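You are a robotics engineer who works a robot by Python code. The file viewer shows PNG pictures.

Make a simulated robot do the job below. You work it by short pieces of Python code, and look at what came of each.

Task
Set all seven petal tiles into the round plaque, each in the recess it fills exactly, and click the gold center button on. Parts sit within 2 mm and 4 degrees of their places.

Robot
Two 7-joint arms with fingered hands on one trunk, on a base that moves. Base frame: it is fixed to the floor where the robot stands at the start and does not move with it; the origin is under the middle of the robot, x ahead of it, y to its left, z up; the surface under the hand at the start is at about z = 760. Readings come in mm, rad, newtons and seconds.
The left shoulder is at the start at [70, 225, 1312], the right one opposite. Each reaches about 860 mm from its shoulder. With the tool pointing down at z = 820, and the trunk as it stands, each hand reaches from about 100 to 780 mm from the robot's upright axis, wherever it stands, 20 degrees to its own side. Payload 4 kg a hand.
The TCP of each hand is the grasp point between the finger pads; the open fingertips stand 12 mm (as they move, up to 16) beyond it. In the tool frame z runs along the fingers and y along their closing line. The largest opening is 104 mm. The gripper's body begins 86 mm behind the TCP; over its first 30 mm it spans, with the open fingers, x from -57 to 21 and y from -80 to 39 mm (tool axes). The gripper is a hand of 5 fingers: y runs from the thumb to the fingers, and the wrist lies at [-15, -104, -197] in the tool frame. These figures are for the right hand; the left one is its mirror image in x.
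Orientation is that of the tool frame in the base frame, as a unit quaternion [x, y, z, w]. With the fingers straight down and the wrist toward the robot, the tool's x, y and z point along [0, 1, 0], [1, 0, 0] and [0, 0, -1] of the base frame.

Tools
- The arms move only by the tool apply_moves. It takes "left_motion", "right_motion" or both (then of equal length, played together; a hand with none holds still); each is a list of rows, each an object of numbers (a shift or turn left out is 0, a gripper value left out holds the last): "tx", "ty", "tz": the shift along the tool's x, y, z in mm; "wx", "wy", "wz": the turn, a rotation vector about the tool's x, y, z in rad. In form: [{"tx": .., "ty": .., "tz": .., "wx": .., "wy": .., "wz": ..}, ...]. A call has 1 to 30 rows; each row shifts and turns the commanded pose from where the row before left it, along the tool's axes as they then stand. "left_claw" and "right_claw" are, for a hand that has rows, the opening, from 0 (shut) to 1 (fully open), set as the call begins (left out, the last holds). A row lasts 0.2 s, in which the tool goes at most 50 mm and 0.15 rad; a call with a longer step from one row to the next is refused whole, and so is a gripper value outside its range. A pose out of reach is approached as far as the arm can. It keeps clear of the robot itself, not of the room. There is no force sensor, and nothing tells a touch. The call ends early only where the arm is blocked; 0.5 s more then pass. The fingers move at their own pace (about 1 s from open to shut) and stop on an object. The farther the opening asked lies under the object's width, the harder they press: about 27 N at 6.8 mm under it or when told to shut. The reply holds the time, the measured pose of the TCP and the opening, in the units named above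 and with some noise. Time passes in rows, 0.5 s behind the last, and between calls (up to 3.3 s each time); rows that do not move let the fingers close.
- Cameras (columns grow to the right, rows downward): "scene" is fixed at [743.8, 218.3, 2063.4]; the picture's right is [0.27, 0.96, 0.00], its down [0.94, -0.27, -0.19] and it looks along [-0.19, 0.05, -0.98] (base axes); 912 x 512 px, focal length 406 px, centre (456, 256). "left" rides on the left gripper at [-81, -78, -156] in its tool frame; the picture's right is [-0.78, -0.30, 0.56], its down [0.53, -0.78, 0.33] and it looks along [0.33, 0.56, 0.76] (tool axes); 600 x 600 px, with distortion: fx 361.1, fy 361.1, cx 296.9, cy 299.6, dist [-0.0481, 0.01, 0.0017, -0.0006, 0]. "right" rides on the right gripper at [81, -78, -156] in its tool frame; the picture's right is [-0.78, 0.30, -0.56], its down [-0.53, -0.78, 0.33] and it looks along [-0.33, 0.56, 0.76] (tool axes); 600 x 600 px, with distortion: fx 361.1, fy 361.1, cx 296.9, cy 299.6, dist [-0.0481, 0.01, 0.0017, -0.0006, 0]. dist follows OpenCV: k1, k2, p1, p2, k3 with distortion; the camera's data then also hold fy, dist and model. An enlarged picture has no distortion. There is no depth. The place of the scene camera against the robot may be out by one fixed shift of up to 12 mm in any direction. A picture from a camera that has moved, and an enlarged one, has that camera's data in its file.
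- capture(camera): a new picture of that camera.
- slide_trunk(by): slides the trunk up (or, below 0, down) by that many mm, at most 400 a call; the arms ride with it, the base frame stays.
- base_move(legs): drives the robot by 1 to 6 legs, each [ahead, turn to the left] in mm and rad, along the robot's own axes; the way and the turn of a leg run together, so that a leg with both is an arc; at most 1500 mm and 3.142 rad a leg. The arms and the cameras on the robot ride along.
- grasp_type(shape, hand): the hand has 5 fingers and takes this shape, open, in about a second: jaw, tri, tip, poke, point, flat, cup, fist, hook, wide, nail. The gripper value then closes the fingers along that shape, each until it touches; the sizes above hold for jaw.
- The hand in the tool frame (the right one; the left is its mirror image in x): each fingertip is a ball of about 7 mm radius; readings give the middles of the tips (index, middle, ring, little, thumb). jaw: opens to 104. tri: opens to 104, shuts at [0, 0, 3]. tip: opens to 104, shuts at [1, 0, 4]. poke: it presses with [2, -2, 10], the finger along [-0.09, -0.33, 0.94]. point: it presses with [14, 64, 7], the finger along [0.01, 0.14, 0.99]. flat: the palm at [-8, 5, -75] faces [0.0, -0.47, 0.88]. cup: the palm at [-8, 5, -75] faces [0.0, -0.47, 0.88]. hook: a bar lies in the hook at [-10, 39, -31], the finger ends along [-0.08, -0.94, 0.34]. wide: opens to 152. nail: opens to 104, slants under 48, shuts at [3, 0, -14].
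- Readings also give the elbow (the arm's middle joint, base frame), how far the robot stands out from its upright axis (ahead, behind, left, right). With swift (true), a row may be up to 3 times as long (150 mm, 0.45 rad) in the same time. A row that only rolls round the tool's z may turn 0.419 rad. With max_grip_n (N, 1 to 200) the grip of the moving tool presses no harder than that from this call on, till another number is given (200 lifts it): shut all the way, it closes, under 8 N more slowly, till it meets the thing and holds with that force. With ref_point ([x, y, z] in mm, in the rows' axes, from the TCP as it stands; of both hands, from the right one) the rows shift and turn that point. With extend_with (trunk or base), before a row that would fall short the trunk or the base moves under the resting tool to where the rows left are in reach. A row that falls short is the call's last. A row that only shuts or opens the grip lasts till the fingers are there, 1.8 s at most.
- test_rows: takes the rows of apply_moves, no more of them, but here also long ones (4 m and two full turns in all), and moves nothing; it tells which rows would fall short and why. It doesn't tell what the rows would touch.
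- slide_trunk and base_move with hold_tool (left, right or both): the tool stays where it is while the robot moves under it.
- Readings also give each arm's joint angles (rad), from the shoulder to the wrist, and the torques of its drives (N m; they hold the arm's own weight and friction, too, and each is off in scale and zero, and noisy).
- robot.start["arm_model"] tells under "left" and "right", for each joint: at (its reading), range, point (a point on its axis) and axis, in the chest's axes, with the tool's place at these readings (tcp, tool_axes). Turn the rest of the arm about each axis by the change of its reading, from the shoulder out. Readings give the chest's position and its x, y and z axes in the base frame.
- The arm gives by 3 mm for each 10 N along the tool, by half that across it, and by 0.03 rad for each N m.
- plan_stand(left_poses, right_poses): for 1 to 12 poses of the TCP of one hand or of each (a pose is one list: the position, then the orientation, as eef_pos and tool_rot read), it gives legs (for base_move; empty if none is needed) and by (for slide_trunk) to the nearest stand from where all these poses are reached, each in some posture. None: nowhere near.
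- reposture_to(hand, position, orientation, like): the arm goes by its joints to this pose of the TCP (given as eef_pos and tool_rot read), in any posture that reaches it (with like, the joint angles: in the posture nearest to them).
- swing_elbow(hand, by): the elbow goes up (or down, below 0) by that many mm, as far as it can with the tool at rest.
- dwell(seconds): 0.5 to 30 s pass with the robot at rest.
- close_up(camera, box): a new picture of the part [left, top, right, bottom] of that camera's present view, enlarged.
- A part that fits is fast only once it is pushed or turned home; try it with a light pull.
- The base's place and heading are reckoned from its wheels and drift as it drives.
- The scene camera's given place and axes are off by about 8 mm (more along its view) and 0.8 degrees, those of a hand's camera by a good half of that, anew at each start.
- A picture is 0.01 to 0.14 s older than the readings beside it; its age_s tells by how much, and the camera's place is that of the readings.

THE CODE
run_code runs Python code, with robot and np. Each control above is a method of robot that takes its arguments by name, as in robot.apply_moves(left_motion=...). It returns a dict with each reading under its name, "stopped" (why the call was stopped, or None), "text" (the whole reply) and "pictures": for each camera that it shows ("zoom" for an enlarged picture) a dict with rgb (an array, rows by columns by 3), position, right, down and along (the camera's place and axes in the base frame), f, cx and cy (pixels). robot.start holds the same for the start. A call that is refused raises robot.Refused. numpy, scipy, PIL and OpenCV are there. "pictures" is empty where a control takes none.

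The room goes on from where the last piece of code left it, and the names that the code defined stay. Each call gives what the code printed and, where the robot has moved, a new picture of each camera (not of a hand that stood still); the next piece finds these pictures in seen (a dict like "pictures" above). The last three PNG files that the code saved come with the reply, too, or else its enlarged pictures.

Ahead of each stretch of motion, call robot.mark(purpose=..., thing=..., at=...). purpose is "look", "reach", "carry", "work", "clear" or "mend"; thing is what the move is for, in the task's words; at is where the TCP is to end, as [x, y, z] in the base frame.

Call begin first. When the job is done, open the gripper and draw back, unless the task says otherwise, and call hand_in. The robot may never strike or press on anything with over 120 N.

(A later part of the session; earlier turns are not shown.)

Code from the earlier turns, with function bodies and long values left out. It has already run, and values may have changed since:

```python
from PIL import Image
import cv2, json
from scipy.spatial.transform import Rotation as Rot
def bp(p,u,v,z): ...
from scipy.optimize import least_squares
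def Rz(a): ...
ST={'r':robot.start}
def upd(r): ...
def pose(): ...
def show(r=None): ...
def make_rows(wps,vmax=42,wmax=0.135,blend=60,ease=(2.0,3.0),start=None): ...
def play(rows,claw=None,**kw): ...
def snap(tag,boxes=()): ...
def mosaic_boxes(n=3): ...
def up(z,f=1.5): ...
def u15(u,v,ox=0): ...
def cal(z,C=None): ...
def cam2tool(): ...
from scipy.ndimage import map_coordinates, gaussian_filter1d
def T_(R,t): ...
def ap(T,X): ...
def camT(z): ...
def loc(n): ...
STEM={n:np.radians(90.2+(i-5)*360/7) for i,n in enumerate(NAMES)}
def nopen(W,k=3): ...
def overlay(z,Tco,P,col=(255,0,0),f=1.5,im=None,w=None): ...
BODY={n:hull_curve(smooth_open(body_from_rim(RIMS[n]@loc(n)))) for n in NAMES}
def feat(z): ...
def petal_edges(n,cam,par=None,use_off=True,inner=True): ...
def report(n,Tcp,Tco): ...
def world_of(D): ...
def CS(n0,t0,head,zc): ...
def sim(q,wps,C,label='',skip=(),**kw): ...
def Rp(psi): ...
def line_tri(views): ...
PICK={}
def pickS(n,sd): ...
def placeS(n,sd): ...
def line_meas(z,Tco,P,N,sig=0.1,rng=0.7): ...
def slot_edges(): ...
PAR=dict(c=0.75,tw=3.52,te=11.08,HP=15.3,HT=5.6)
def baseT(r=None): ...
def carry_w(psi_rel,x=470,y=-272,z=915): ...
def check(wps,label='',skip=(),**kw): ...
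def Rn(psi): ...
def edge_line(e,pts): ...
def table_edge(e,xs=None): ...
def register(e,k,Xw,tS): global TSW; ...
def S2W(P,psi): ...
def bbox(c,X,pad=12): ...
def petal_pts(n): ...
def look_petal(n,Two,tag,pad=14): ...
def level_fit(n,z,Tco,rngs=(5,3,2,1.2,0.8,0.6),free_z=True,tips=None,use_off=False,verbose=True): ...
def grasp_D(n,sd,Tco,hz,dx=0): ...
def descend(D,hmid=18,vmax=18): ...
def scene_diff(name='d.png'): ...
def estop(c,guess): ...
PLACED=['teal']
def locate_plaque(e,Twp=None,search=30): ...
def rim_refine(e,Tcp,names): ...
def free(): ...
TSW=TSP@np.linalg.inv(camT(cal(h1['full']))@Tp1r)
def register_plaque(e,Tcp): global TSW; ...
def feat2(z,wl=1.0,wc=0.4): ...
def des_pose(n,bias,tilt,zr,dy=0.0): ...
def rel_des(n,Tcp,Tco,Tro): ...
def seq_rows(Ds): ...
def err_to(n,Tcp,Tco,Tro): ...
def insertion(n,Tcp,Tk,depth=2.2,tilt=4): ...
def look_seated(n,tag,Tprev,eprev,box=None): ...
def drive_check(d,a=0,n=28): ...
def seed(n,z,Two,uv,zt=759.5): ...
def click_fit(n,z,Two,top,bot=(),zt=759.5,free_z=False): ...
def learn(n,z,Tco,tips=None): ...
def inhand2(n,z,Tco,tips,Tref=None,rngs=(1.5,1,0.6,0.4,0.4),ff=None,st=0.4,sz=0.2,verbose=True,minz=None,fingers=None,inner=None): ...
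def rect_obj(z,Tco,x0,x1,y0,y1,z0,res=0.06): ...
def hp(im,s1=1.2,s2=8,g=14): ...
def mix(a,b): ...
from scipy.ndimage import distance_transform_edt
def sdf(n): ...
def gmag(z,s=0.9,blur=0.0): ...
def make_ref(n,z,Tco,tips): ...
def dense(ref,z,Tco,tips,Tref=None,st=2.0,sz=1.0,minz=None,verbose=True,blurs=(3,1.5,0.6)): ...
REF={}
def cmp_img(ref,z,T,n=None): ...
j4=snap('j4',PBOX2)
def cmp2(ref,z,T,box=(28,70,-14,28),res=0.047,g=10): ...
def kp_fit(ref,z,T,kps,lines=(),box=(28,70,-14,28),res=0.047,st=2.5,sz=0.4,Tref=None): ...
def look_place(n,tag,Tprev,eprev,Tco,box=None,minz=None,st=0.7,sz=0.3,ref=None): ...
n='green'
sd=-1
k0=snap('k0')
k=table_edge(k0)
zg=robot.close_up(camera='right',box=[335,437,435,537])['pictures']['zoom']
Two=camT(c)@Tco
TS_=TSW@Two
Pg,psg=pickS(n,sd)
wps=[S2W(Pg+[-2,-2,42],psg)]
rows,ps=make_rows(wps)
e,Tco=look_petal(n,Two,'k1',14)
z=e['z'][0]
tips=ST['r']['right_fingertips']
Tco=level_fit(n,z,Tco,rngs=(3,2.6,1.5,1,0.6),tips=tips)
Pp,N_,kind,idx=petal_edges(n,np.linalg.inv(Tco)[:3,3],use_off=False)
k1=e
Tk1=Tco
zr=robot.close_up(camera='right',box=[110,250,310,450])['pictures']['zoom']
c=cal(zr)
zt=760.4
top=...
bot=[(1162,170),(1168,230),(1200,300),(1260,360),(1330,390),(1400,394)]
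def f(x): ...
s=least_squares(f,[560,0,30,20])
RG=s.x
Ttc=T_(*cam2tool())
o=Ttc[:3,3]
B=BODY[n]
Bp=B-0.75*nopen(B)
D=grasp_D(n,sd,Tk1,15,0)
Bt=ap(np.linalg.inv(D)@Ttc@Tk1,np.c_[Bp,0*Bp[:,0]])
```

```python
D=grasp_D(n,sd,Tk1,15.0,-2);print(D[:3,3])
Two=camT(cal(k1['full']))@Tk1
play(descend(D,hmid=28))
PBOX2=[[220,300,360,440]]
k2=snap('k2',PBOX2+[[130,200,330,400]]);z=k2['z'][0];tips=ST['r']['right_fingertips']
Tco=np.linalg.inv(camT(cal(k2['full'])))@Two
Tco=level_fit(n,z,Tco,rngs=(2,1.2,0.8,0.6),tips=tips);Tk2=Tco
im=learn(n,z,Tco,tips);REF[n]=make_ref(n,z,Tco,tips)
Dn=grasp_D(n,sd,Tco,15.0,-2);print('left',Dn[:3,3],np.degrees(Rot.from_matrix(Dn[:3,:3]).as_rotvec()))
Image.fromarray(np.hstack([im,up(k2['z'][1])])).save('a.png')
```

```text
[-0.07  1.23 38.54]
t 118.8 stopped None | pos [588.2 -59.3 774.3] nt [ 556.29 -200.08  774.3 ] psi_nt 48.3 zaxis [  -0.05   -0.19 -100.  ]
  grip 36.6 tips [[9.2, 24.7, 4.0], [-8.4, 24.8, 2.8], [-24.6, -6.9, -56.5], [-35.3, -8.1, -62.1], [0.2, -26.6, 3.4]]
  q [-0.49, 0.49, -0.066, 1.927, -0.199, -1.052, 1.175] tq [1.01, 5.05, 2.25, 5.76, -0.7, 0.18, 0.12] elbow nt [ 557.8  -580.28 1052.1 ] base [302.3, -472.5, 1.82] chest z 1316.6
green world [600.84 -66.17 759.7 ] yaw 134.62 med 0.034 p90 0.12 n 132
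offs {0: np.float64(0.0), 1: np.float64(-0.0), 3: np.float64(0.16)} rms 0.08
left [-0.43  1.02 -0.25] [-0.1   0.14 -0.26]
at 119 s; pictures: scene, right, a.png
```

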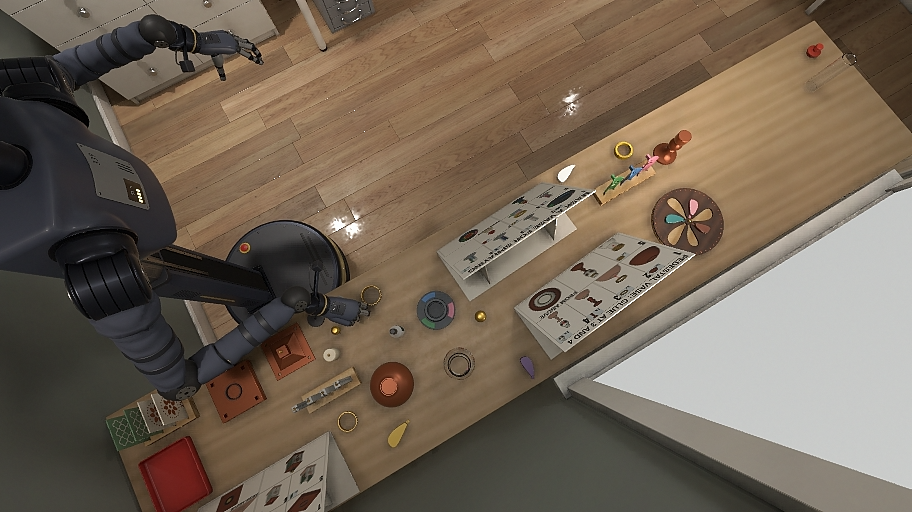

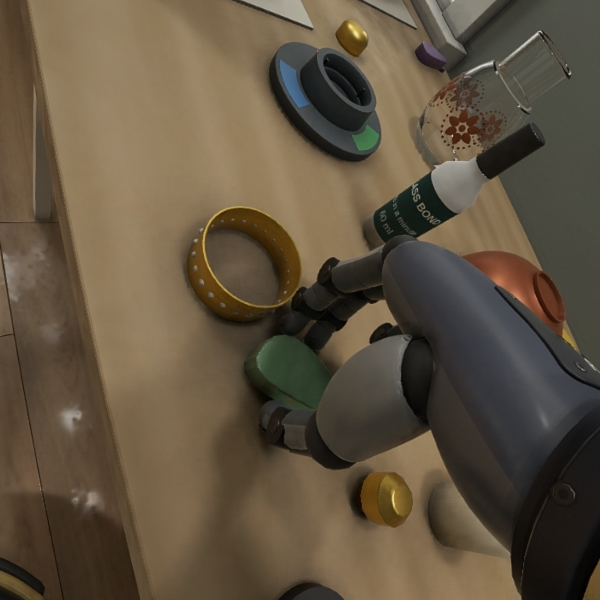

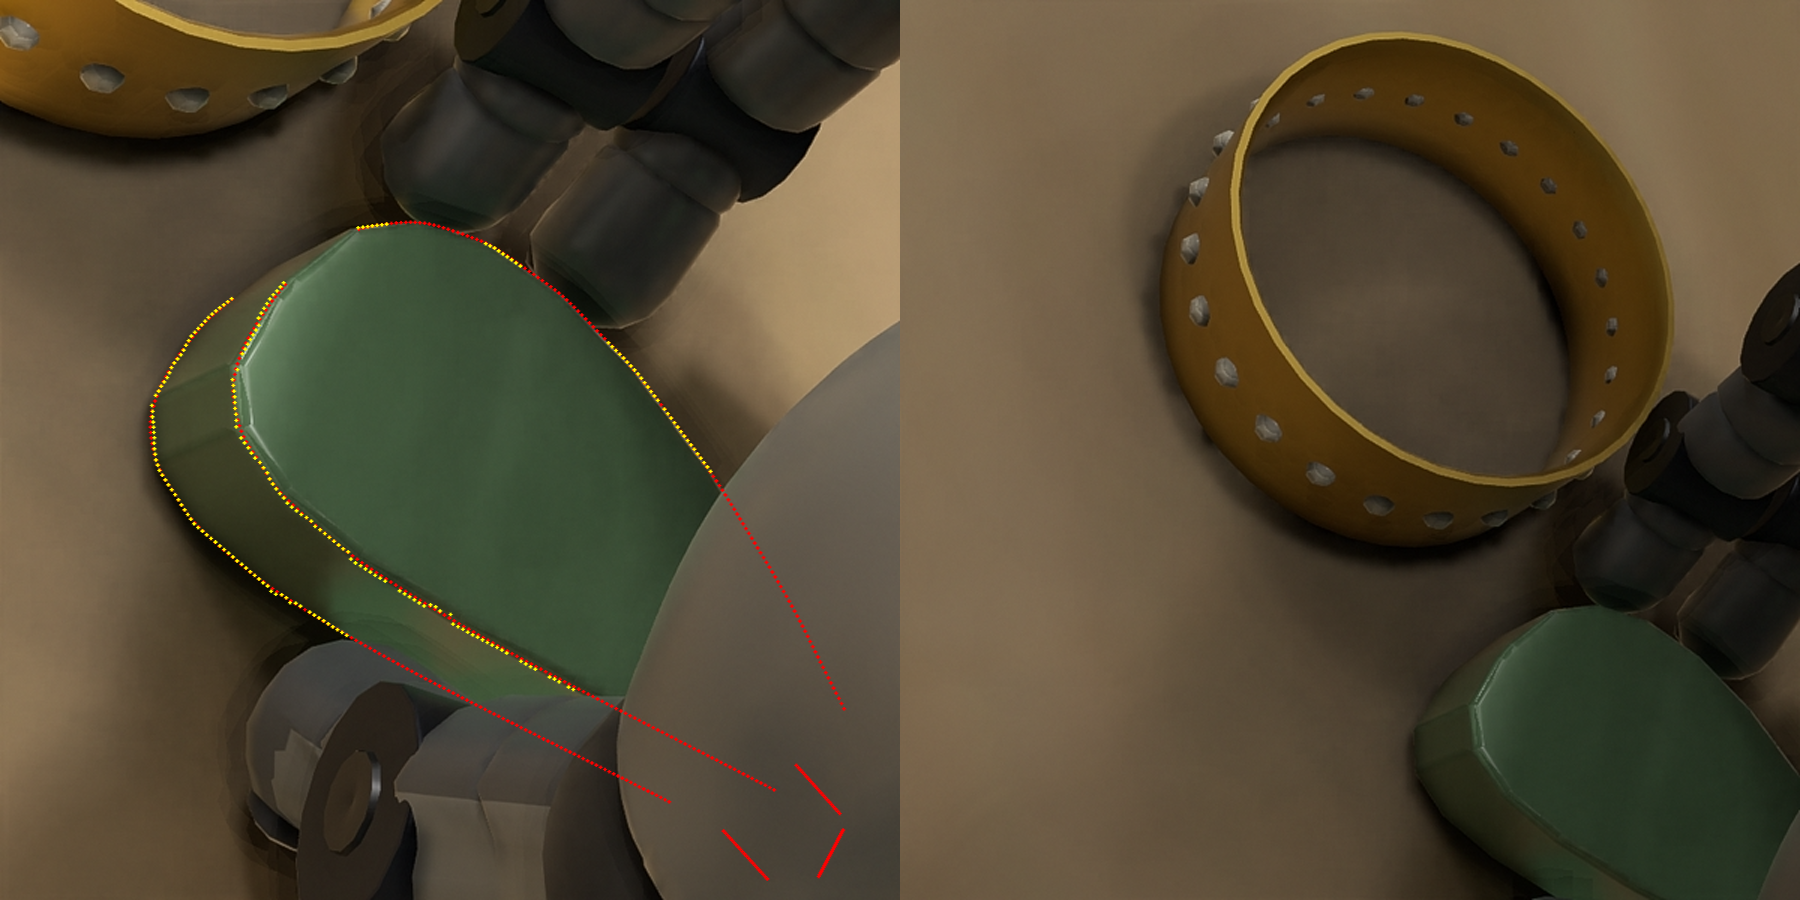

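```python
play([dict()],claw=0,max_grip_n=5)
k3=snap('k3',PBOX2);z=k3['z'][0];tips=ST['r']['right_fingertips']
W=T_(*cam2tool())@Tk2;print('before',ap(W,[50,0,0])[0],ap(W,[11,0,0])[0],W[:3,2]*100,np.degrees(np.arctan2(W[1,0],W[0,0])))
T,_=inhand2(n,z,Tk2,tips,Tref=Tk2,rngs=(2.5,1.5,1,0.6,0.4,0.4),st=1,sz=0.15,fingers=False,ff=feat)
Tk3=dense(REF[n],z,T,tips,Tref=Tk2,st=2,sz=0.3)
Image.fromarray(cmp_img(REF[n],z,Tk3)).save('a.png')
wps=[(pose()[0]+[0,0,75],pose()[1]),carry_w(-55,490,-255,900)]
check(wps,'carry',blend=40)
```

```text
t 120.1 stopped None | pos [588.3 -59.2 774.6] nt [ 556.42 -200.01  774.6 ] psi_nt 48.3 zaxis [   0.19   -0.05 -100.  ]
  grip 25.5 tips [[9.4, 20.5, 4.3], [-9.1, 20.0, 3.6], [-24.3, -6.5, -60.2], [-34.5, -8.6, -66.0], [0.4, -21.1, 3.4]]
  q [-0.492, 0.49, -0.066, 1.929, -0.201, -1.052, 1.175] tq [0.93, 4.85, 2.66, 5.99, -0.61, 0.2, 0.11] elbow nt [ 557.8  -580.28 1052.1 ] base [302.3, -472.5, 1.82] chest z 1316.6
before [-15.67   0.25  14.79] [-52.82 -11.64  14.9 ] [  -0.24   -0.18 -100.  ] 17.74171288612767
in tool [-15.71  -0.44  14.81] tab [-52.84 -12.36  14.78] up [  -0.09    0.51 -100.  ] yaw 17.8 med 0.028 p90 0.084 n 156
dense: in tool [-15.68  -0.38  14.91] tab [-52.87 -12.13  14.98] up [  -0.37    0.52 -100.  ] yaw 17.53 ncc 0.933 9698
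carry          rows 10 q [ 0.18  0.2  -0.32  1.85 -0.37 -1.74  1.17] err 0.0 marg j6 0.26 elbow [ 440. -384. 1001.] [(-2, 'ring', 'tips'), (54, 'finial', 'hand'), (79, 'glue', 'hand')]
at 120 s; pictures: scene, right, a.png
```

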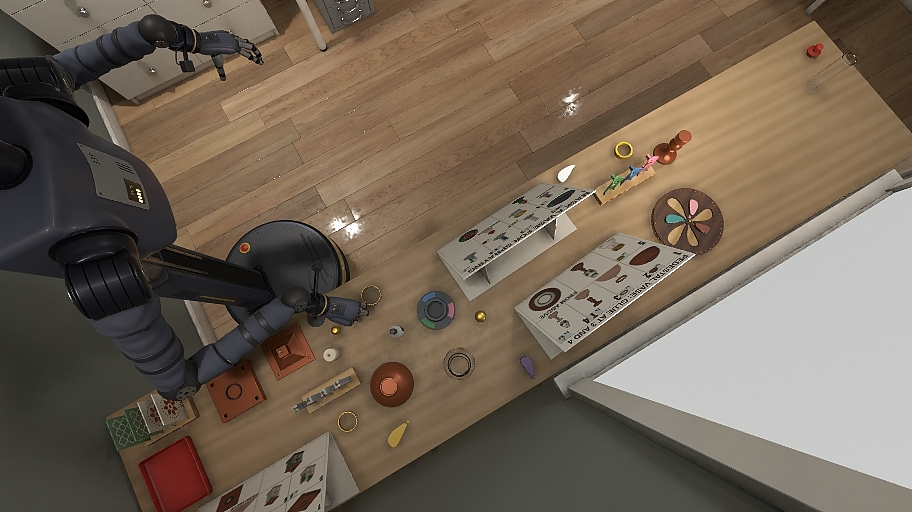

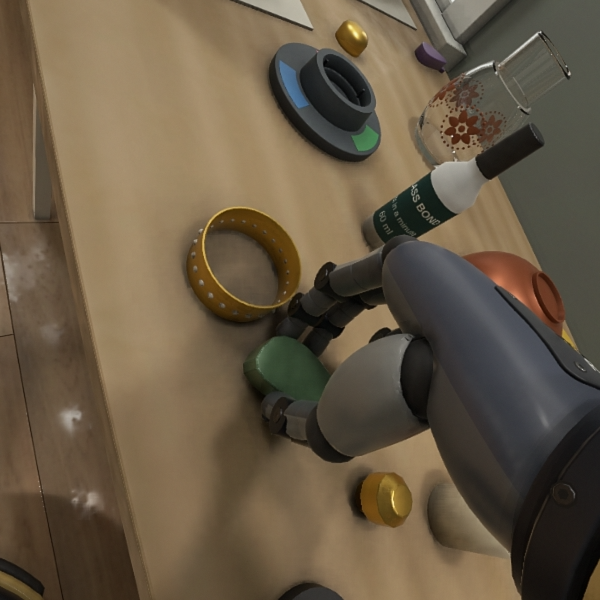

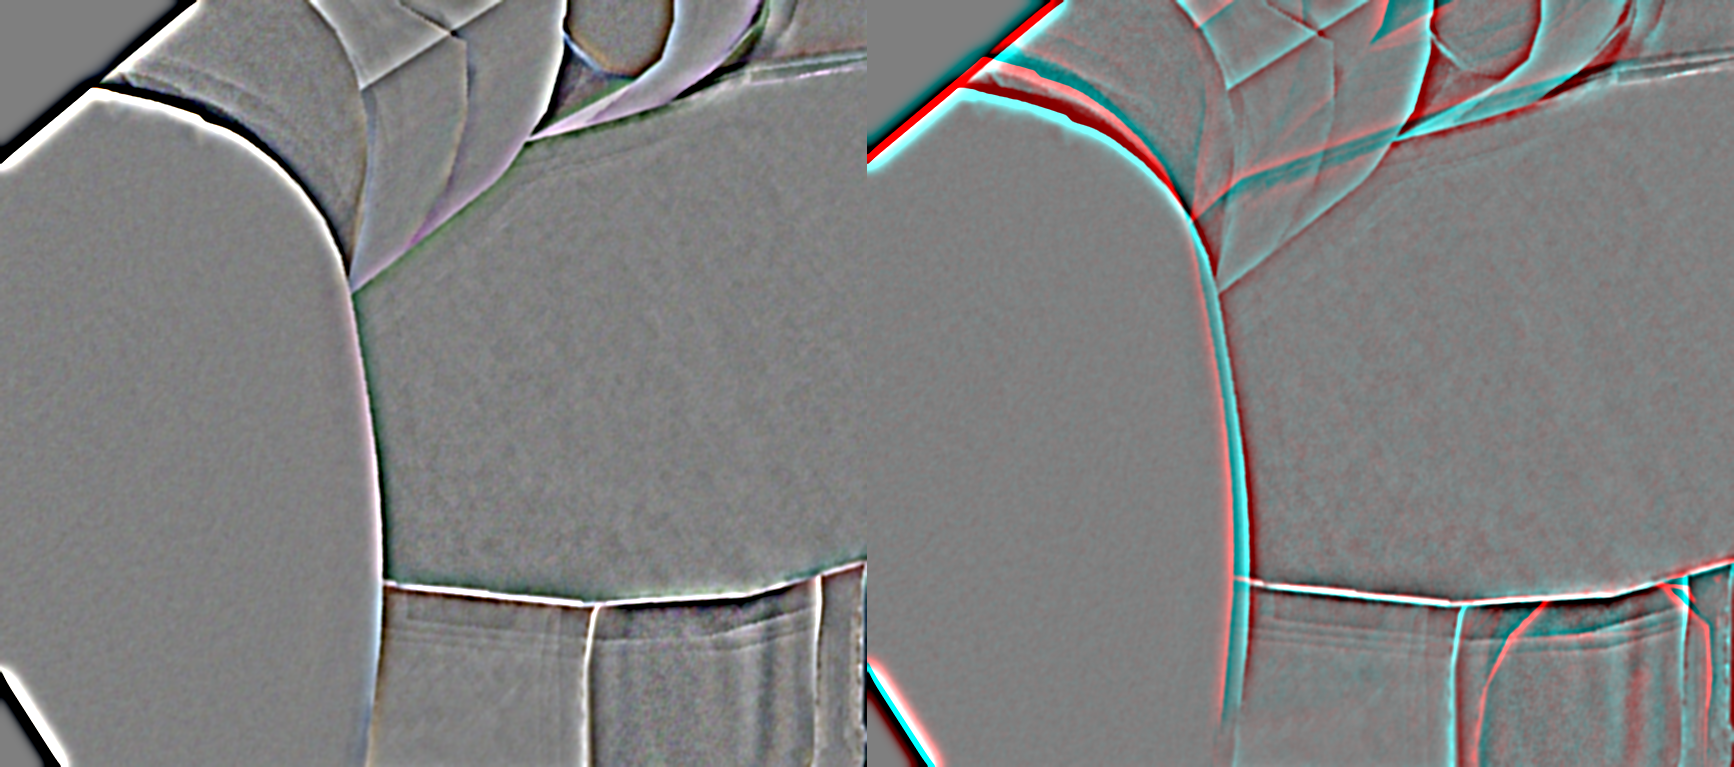

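```python
Pq,psq=placeS(n,sd);print(Pq,psq,{m:BODY[m][:,0].max().round(1) for m in BODY})
robot.mark(purpose='carry',thing='green petal tile',at=[float(x) for x in S2W(Pq,psq)[0]])
rows,ps=make_rows(wps,blend=40,ease=(2.5,3));play(rows)
k4=snap('k4',PBOX2);z=k4['z'][0];tips=ST['r']['right_fingertips']
Tk4=dense(REF[n],z,Tk3,tips,Tref=Tk3,st=2,sz=0.3)
def cmp_img(ref,z,T):
    L=ref['X'][:,0].max();b=(L-48,L+4,-20,27,15.1,0.06);a=rect_obj(ref['z'],ref['T'],*b);b=rect_obj(z,T,*b);return np.hstack([hp(b),mix(a,b)])
Image.fromarray(cmp_img(REF[n],z,Tk4)).save('a.png')
q=np.array(ST['r']['right_joint angles'])
for t0 in (680,740,800):
    sim(q,[(np.array([720,1080,865.]),Rp(10)),(Pq+[0,5,45],Rp(psq)),(Pq,Rp(psq))],CS(160,t0,90,1318),str(t0),blend=[80,20])
for a_ in (0.012,0.025): drive_check(1265,a_)
```

```text
[843.02 944.94 786.  ] 4.634875718701153 {'white': np.float64(91.5), 'teal': np.float64(76.5), 'yellow': np.float64(96.3), 'purple': np.float64(81.4), 'brown': np.float64(66.5), 'green': np.float64(86.5), 'pink': np.float64(71.6)}
t 122.6 stopped None | pos [426.9  63.8 900.8] nt [429.64 -41.56 900.8 ] psi_nt 35.4 zaxis [  -0.24    0.51 -100.  ]
  grip 24.9 tips [[9.4, 20.5, 4.3], [-9.2, 19.2, 3.6], [-25.4, -5.0, -64.0], [-35.9, -6.1, -68.6], [1.0, -21.8, 3.0]]
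  q [0.169, 0.201, -0.325, 1.868, -0.377, -1.745, 1.171] tq [9.63, 0.83, 1.25, 6.09, -0.69, 0.29, 0.09] elbow nt [ 463.05 -387.68 1002.4 ] base [302.3, -472.5, 1.82] chest z 1316.2
dense: in tool [-15.45  -1.05  15.18] tab [-52.41 -13.5   15.56] up [ -1.18   0.46 -99.99] yaw 18.62 ncc 0.767 9780
680            rows 16 q [-0.34  0.55  0.55  1.39  0.07 -1.05  1.13] err 0.0 marg j6 0.27 elbow [ 567.  673. 1053.] [(84, 'board1', 'upper'), (84, 'stick', 'hand'), (87, 'stencils', 'fore')]
740            rows 16 q [-0.52  0.51  0.64  1.48  0.12 -0.99  1.11] err 0.0 marg j6 0.26 elbow [ 557.  684. 1065.] [(87, 'stick', 'hand'), (88, 'stencils', 'fore'), (100, 'board1', 'upper')]
800            rows 17 q [-0.68  0.47  0.7   1.53  0.19 -0.9   1.1 ] err 0.0 marg j6 0.26 elbow [ 547.  701. 1085.] [(90, 'stencils', 'fore'), (90, 'stick', 'hand'), (109, 'sill', 'hand')]
[(83, 'board1', 'upper'), (115, 'yring', 'tips'), (119, 'stick', 'hand')] leg 60 end [168. 744.] 89.7
[(88, 'board1', 'upper'), (118, 'yring', 'tips'), (129, 'stick', 'hand')] leg 63 end [159. 744.] 90.4
at 123 s; pictures: scene, right, a.png
```

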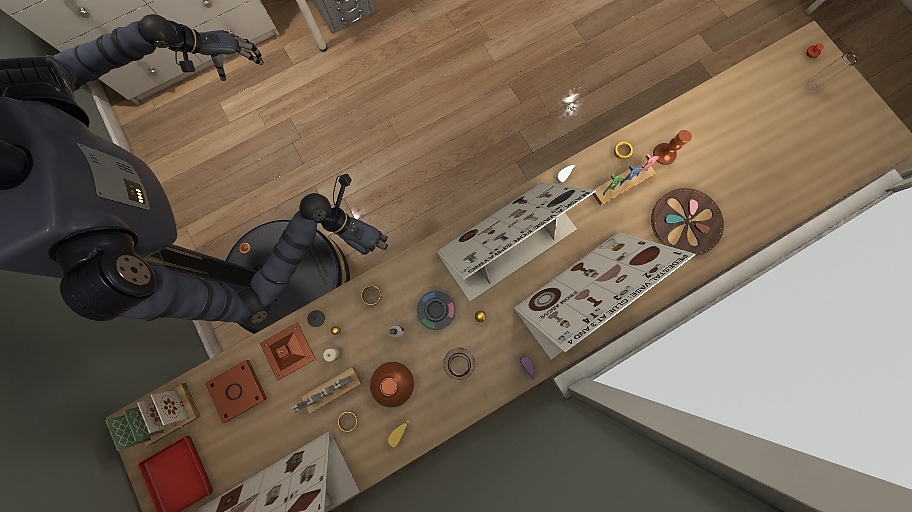

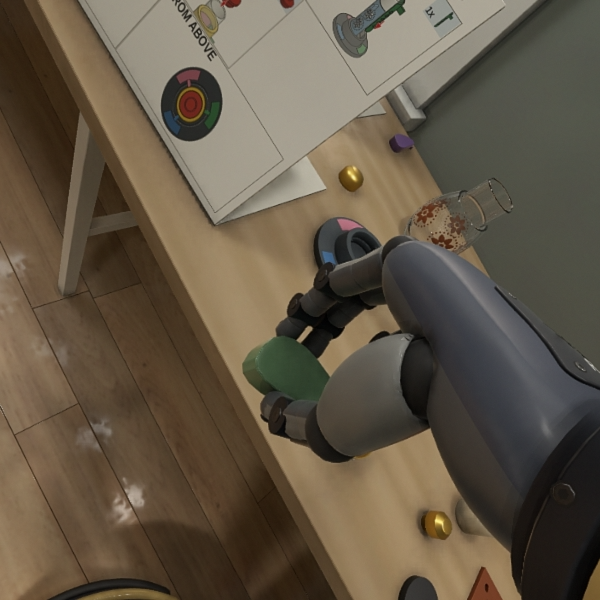

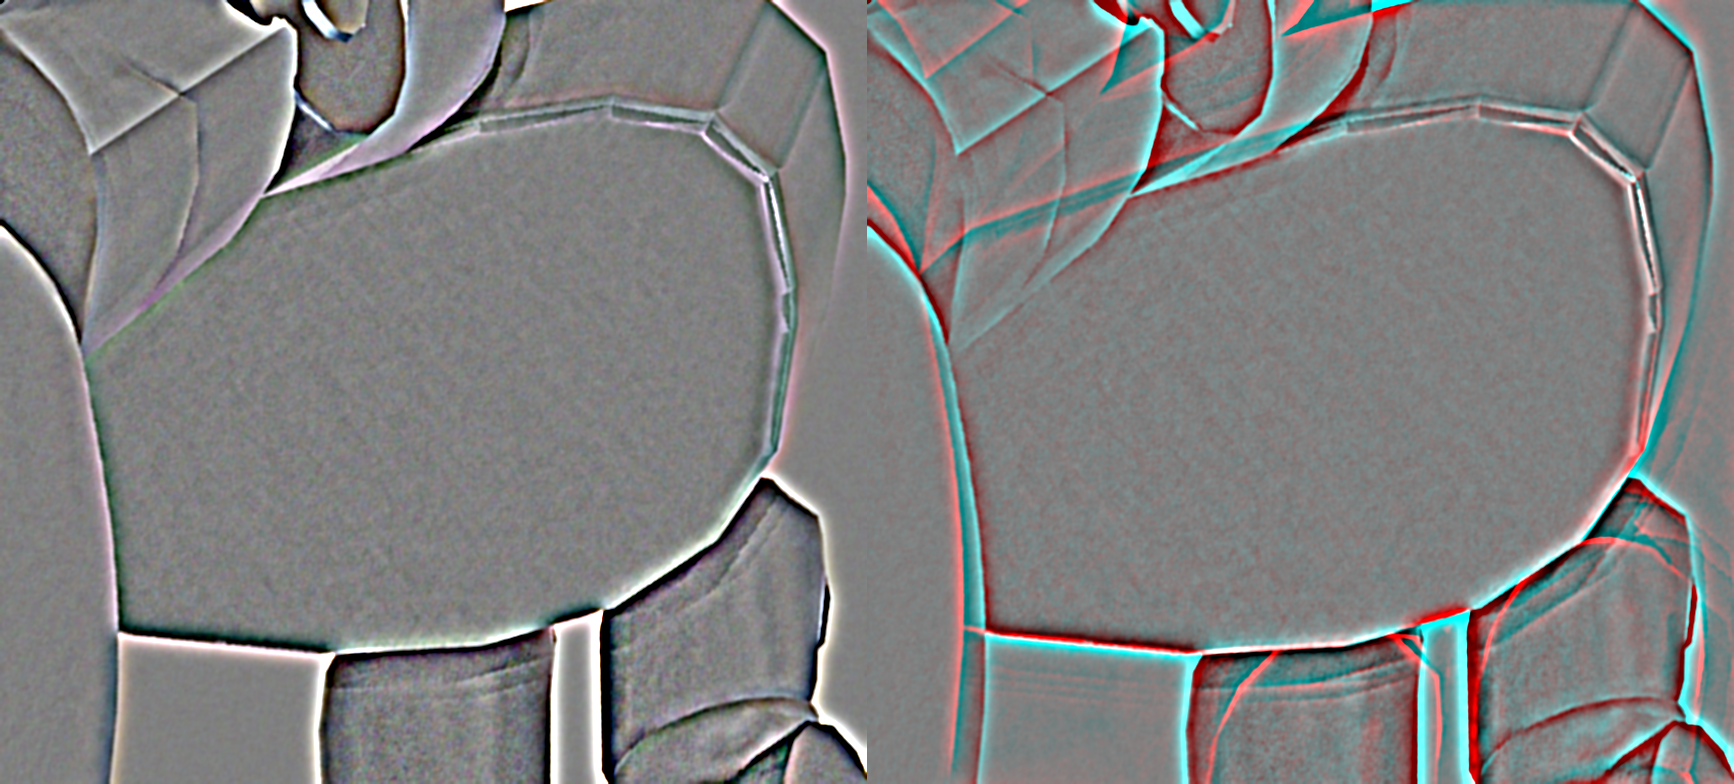

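```python
def sdf(n):
    B=BODY[n];Bp=B-PAR['c']*nopen(B);res=0.05;x0,y0=15,-35
    m=np.zeros((1400,1900),np.uint8);cv2.fillPoly(m,[np.int32((Bp-[x0,y0])/res*16)],1,shift=4)
    d=(distance_transform_edt(m==0)-distance_transform_edt(m==1))*res
    return lambda X:map_coordinates(d,[(X[...,1]-y0)/res,(X[...,0]-x0)/res],order=1,mode='nearest')
def red_blob(e):
    g=e['full']['rgb'].astype(int);m=(g[...,0]>1.9*g[...,1])&(g[...,0]>120);m[200:]=0;m[:,300:]=0
    v,u=np.nonzero(m);return u.mean(),v.mean(),len(u)
u_,v_,c_=red_blob(j4);TSW_j=None
r=upd(robot.base_move(legs=[[1215,0.02]]));show(r)
k5=snap('k5',PBOX2);z=k5['z'][0];tips=ST['r']['right_fingertips']
Tk5=dense(REF[n],z,Tk4,tips,Tref=Tk4,st=2,sz=0.3)
k=table_edge(k5);print(red_blob(k5),(u_,v_,c_))
```

```text
t 128.5 stopped None | pos [ 132.7 1206.2  900.4] nt [ 421.06 1138.08  900.4 ] psi_nt 35.5 zaxis [  -0.49    0.4  -100.  ]
  grip 25.6 tips [[9.4, 20.5, 4.3], [-8.6, 19.4, 4.0], [-25.4, -5.0, -64.0], [-35.9, -6.1, -68.6], [-0.6, -20.8, 2.6]]
  q [0.171, 0.199, -0.326, 1.866, -0.377, -1.744, 1.171] tq [9.61, 0.52, 1.01, 5.9, -0.73, 0.18, 0.04] elbow nt [455.04 789.25 999.5 ] base [13.8, 666.4, 1.82] chest z 1316.0
dense: in tool [-15.7   -0.71  15.37] tab [-52.83 -12.63  15.76] up [ -1.49   1.41 -99.98] yaw 17.79 ncc 0.753 9731
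edge slope deg 1.73 dist -271.5 inliers 37 / 37
(np.float64(nan), np.float64(nan), 0) (np.float64(156.17602040816325), np.float64(17.788265306122447), 784)
at 128 s; pictures: scene, right, left, 430_zoom.png
```

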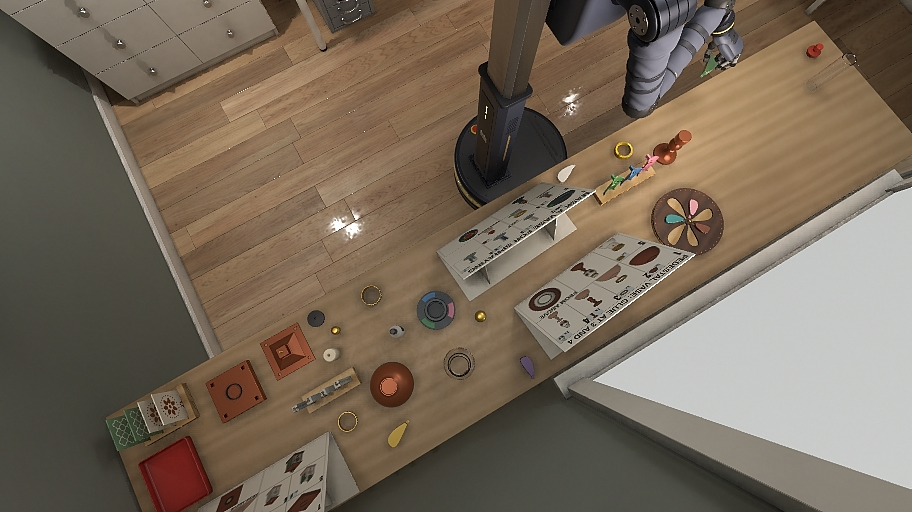

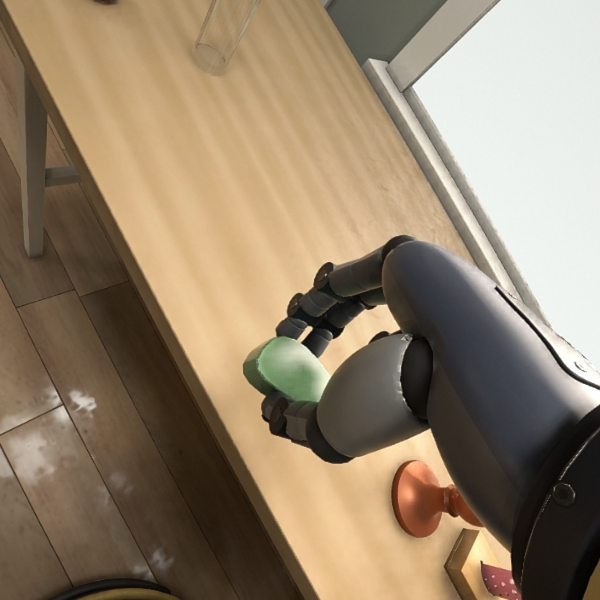

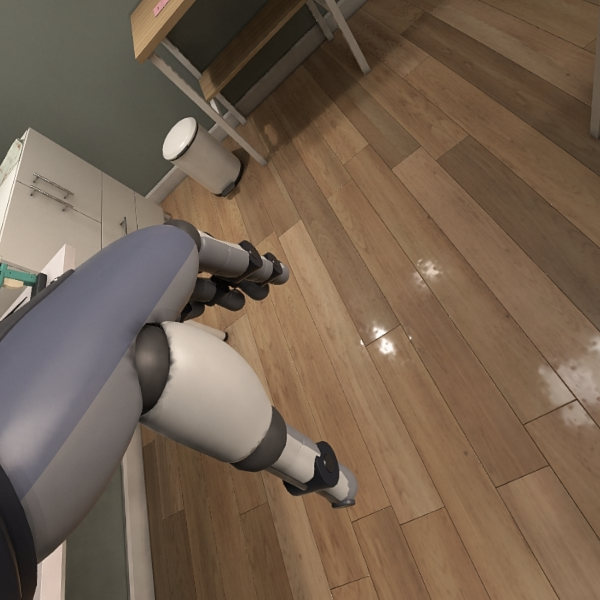

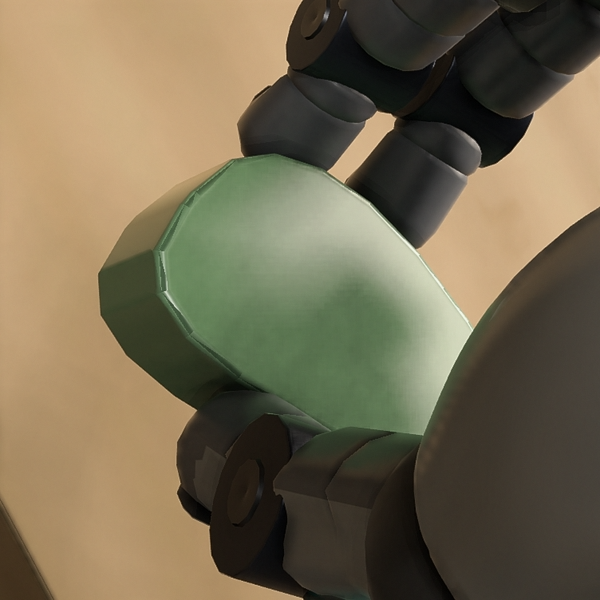

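```python
def stick_reg(e,k,uv):
    c=cal(e['full']);pts=np.array([np.ravel(bp(c,u,v,763)) for u,v in uv])
    s=least_squares(lambda x:np.r_[np.hypot(*(pts[:,:2]-x[:2]).T)-x[2],(x[2]-40)*0.5],[*pts[:,:2].mean(0)+[5,0],40]);print(s.x,s.fun.round(1))
    register(e,k,np.r_[s.x[:2],760],962);print('stick',ap(TSW,np.r_[s.x[:2],760]))
stick_reg(k5,k,[(404,462),(394,476),(391,493),(395,513),(405,530),(420,537),(436,529)])
wps=[S2W([720,1085,865],15),S2W(Pq+[0,3,45],psq)]
check(wps,'swing',blend=80)
```

```text
[ 344.7  1046.66   40.41] [-1.5  0.6  1.7  0.2 -0.9 -1.5  1.6  0.2]
base in S [180. 688.] 88.27
stick [[602.6 962.  760. ]]
swing          rows 14 q [-0.4   0.56  0.56  1.6   0.09 -1.21  1.13] err 0.0 marg j6 0.27 elbow [ 587.  656. 1057.] [(68, 'board1', 'upper'), (87, 'stick', 'hand'), (97, 'stencils', 'upper')]
at 128 s; pictures: none, as the robot has not moved
```

```python
robot.mark(purpose='carry',thing='green petal tile',at=[float(x) for x in S2W(Pq,psq)[0]])
rows,ps=make_rows(wps,blend=80);play(rows)
k6=snap('k6',mosaic_boxes(3)+PBOX2);tips=ST['r']['right_fingertips']
Tp=locate_plaque(k6);Tp=rim_refine(k6,Tp,free());register_plaque(k6,Tp)
Tk=dense(REF[n],k6['z'][9],Tk5,tips,Tref=Tk5,st=2,sz=0.3);report(n,Tp,Tk)
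inhand2(n,k6['z'][9],Tk,tips,Tref=Tk,rngs=(0.6,0.4,0.4),st=1,sz=0.2,fingers=False,ff=feat)
Image.fromarray(cmp_img(REF[n],k6['z'][9],Tk)).save('a.png')
GB=(42,90,-17,29);Image.fromarray(cmp2(REF[n],k6['z'][9],Tk,GB,0.054)).save('b.png')
```

```text
t 131.5 stopped None | pos [ 579.8 1099.   828.5] nt [828.86 925.73 828.5 ] psi_nt 6.8 zaxis [  -0.28   -0.05 -100.  ]
  grip 26.6 tips [[9.4, 20.5, 4.3], [-8.0, 18.6, 4.0], [-25.4, -5.0, -64.0], [-35.9, -6.1, -68.6], [-0.6, -20.8, 2.6]]
  q [-0.394, 0.557, 0.567, 1.595, 0.094, -1.203, 1.119] tq [1.49, 11.44, 4.27, 5.45, -0.69, 0.26, 0.06] elbow nt [ 577.53  624.35 1056.4 ] base [13.9, 666.0, 1.82] chest z 1316.8
coarse 4.56 0.0 [-4. -1. -0.]
dots 22 23 median res mm 0.013 max 4.82
plaque [ 584.8  1028.65  778.43] [  0.12  -0.13 100.  ] 2.17
rim shift -0.004 [-0.04  0.04] 308 med 0.041
base in S [184. 685.] 88.55
dense: in tool [-15.46  -0.42  15.61] tab [-52.63 -12.21  16.35] up [ -2.17   0.63 -99.97] yaw 17.59 ncc 0.794 9795
green tab end d [ 7.03 -3.51 35.66] round end d [ 6.88 -2.26 36.96] rot deg [ 0.85 -0.89  0.96]
in tool [-15.59  -0.25  15.58] tab [-52.69 -12.26  16.27] up [ -1.72  -0.41 -99.98] yaw 17.94 med 0.042 p90 0.085 n 159
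at 132 s; pictures: scene, right, a.png, b.png
```

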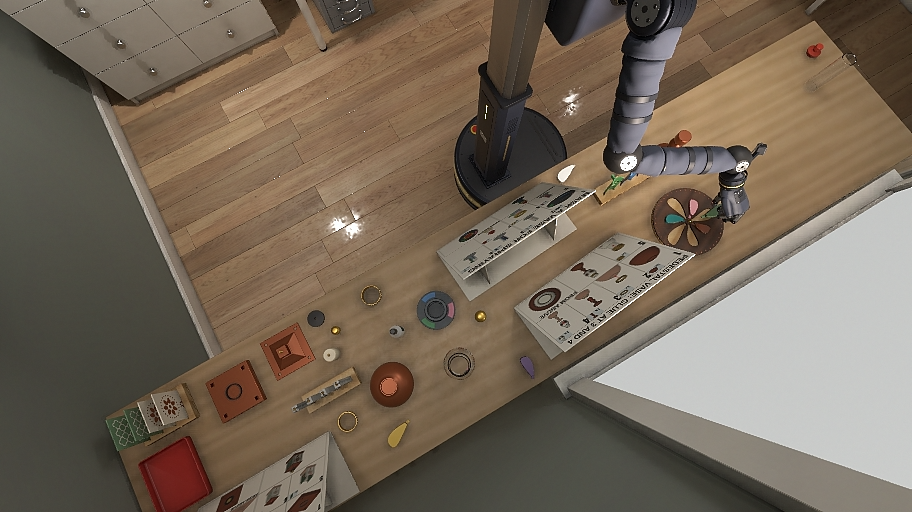

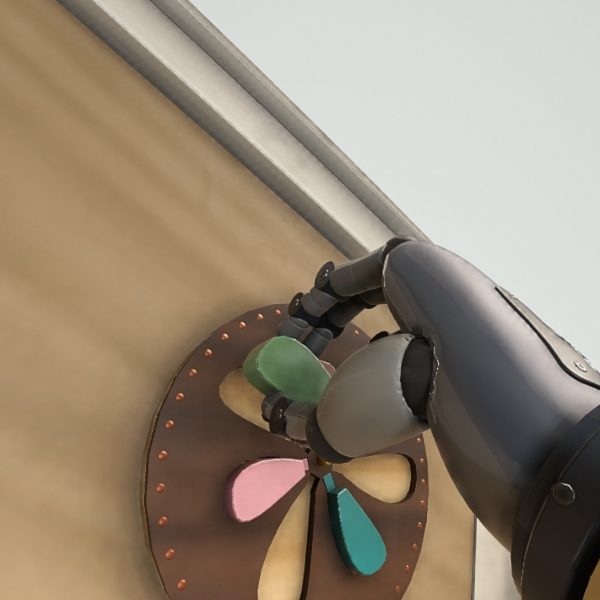

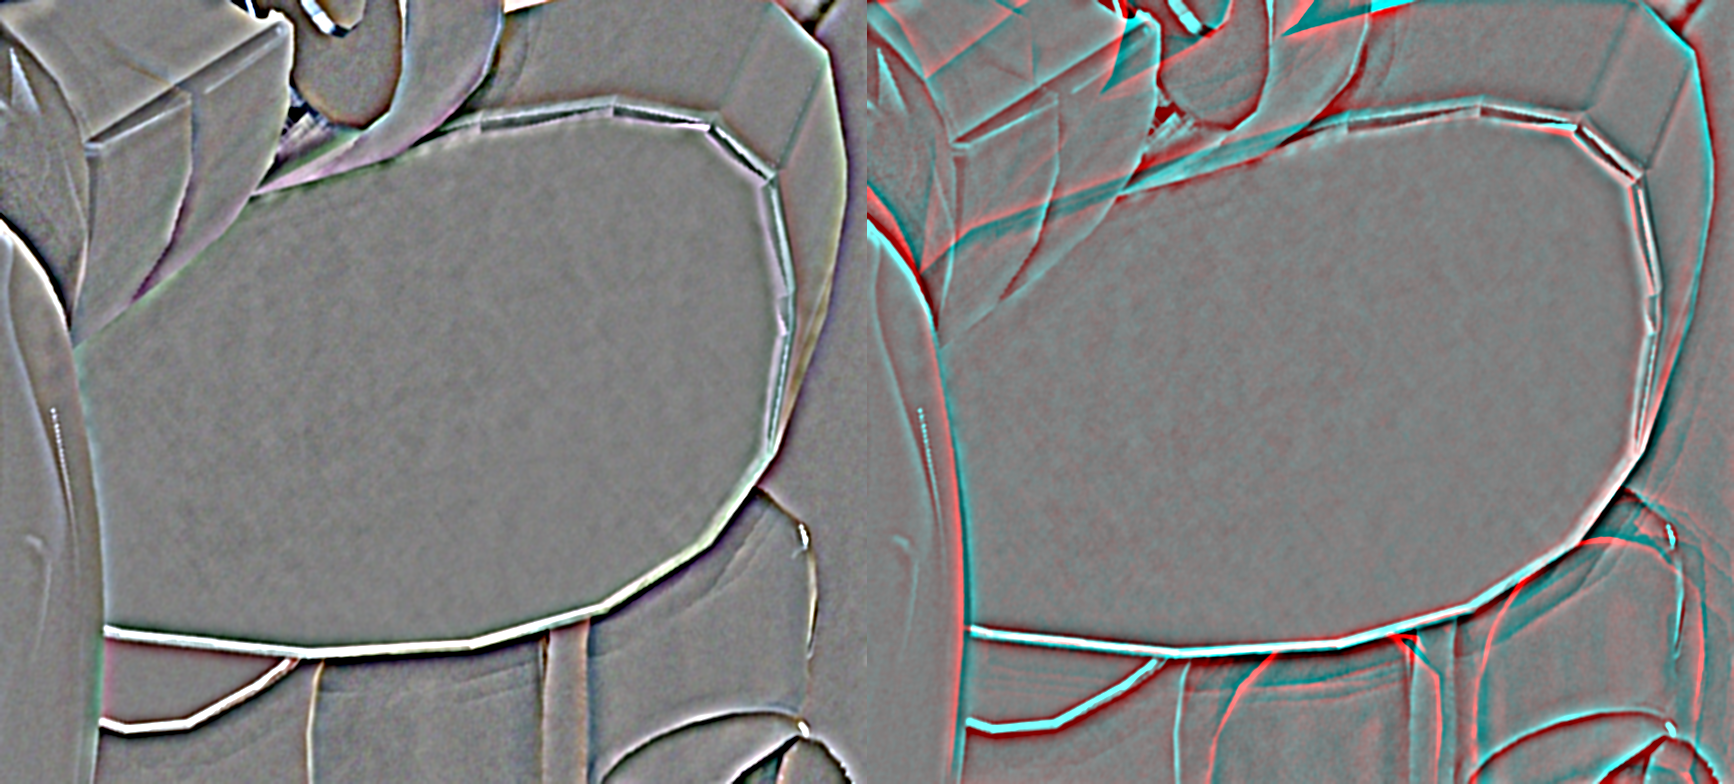

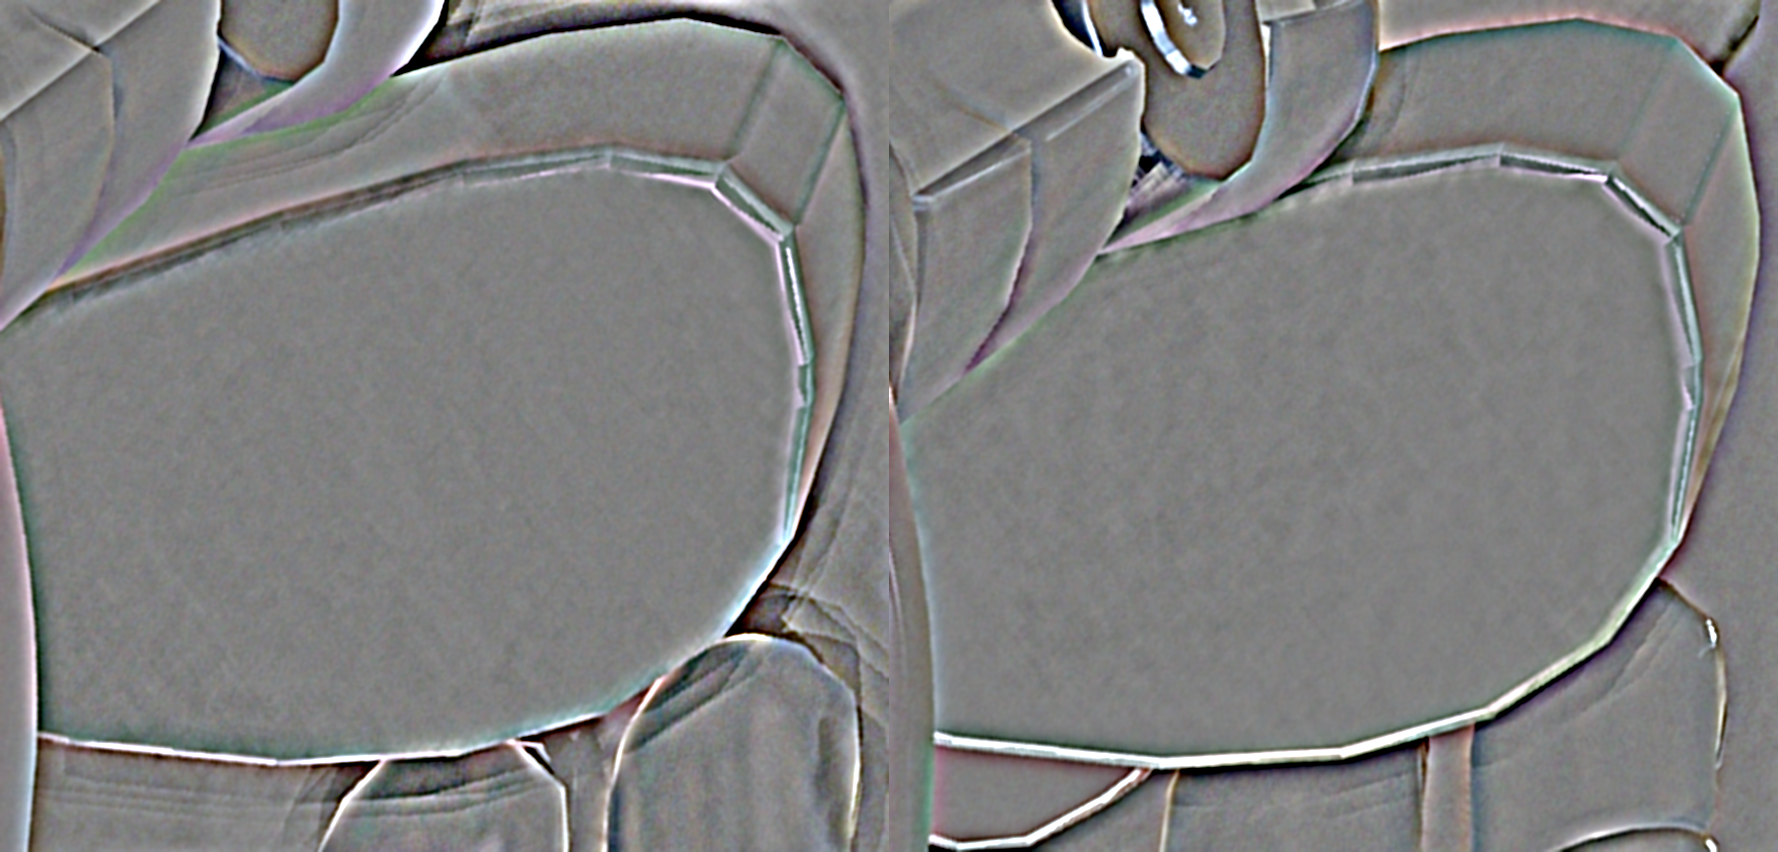

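```python
def tip_room(n,Tk,opens=(0,3,6)):
    Ttc=T_(*cam2tool());Tpt=T_(Rz(STEM[n]),[0,0,-2.3])@np.linalg.inv(Ttc@Tk);tips=np.array(ST['r']['right_fingertips'])
    for o in opens:
        out=[]
        for i,nm,sg in ((0,'index',1),(1,'middle',1),(4,'thumb',-1)):
            best=(99,'')
            for dy,dz,r_ in ((0,0,7.5),(sg*7,-10,9)):
                X=ap(Tpt,tips[i]+[0,sg*o+dy,dz])[0]
                for m in PLACED:
                    Pm=BODY[m]@loc(m).T;d=np.linalg.norm(Pm-X[:2],axis=1).min()+0.75;h=max(X[2]-9.4,0)
                    best=min(best,(round(np.hypot(d,h)-r_,1),m))
            out.append((nm,)+best)
        print('open +',o,out)
tip_room(n,Tk)
refB=make_ref(n,k6['z'][9],Tk,tips)
D=rel_des(n,Tp,Tk,des_pose(n,-0.6,3.5,3.0));print(D[:3,3],np.degrees(Rot.from_matrix(D[:3,:3]).as_rotvec()))
```

```text
open + 0 [('index', np.float64(29.2), 'brown'), ('middle', np.float64(14.0), 'brown'), ('thumb', np.float64(9.4), 'pink')]
open + 3 [('index', np.float64(28.7), 'brown'), ('middle', np.float64(13.1), 'brown'), ('thumb', np.float64(7.8), 'pink')]
open + 6 [('index', np.float64(28.5), 'brown'), ('middle', np.float64(12.6), 'brown'), ('thumb', np.float64(6.4), 'pink')]
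[-5.02 -4.64 32.35] [ 0.33 -4.5   0.95]
at 132 s; pictures: none, as the robot has not moved
```

```python
play(descend(D,hmid=15,vmax=14))
k7,Tp7,Tk7=look_place(n,'k7',Tp,k6,Tk,PBOX2,ref=refB)
err_to(n,Tp7,Tk7,des_pose(n,-0.6,3.5,3.0));err_to(n,Tp7,Tk,des_pose(n,-0.6,3.5,3.0))
```

```text
t 132.9 stopped None | pos [ 576.5 1092.7  799.4] nt [824.13 920.41 799.4 ] psi_nt 5.9 zaxis [  2.06  -6.81 -99.75]
  grip 26.6 tips [[9.4, 20.5, 4.3], [-8.0, 18.6, 4.0], [-25.4, -5.0, -64.0], [-35.9, -6.1, -68.6], [-0.6, -20.8, 2.6]]
  q [-0.346, 0.543, 0.501, 1.511, 0.019, -1.208, 1.141] tq [1.32, 10.55, 4.09, 4.94, -0.64, 0.22, 0.06] elbow nt [ 575.8   639.73 1049.2 ] base [13.9, 666.0, 1.82] chest z 1316.8
coarse 4.37 0.5 [1. 0. 0.]
dots 18 18 median res mm 0.012 max 4.51
plaque [ 585.63 1028.04  778.37] [ -0.04   0.04 100.  ] 2.11
rim shift 0.004 [-0.04  0.08] 130 med 0.057
dense: in tool [-15.52  -0.39  15.62] tab [-52.69 -12.16  16.28] up [ -1.96   0.62 -99.98] yaw 17.57 ncc 0.933 9978
green tab end d [-0.78  0.69 10.25] round end d [-0.89  0.64  6.05] rot deg [-0.33  3.16 -0.03]
error: tab [-0.32  0.72  2.68] round [-0.29  0.68  3.09]
error: tab [-0.27  0.78  2.61] round [-0.23  0.72  3.17]
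at 133 s; pictures: scene, right, a.png
```

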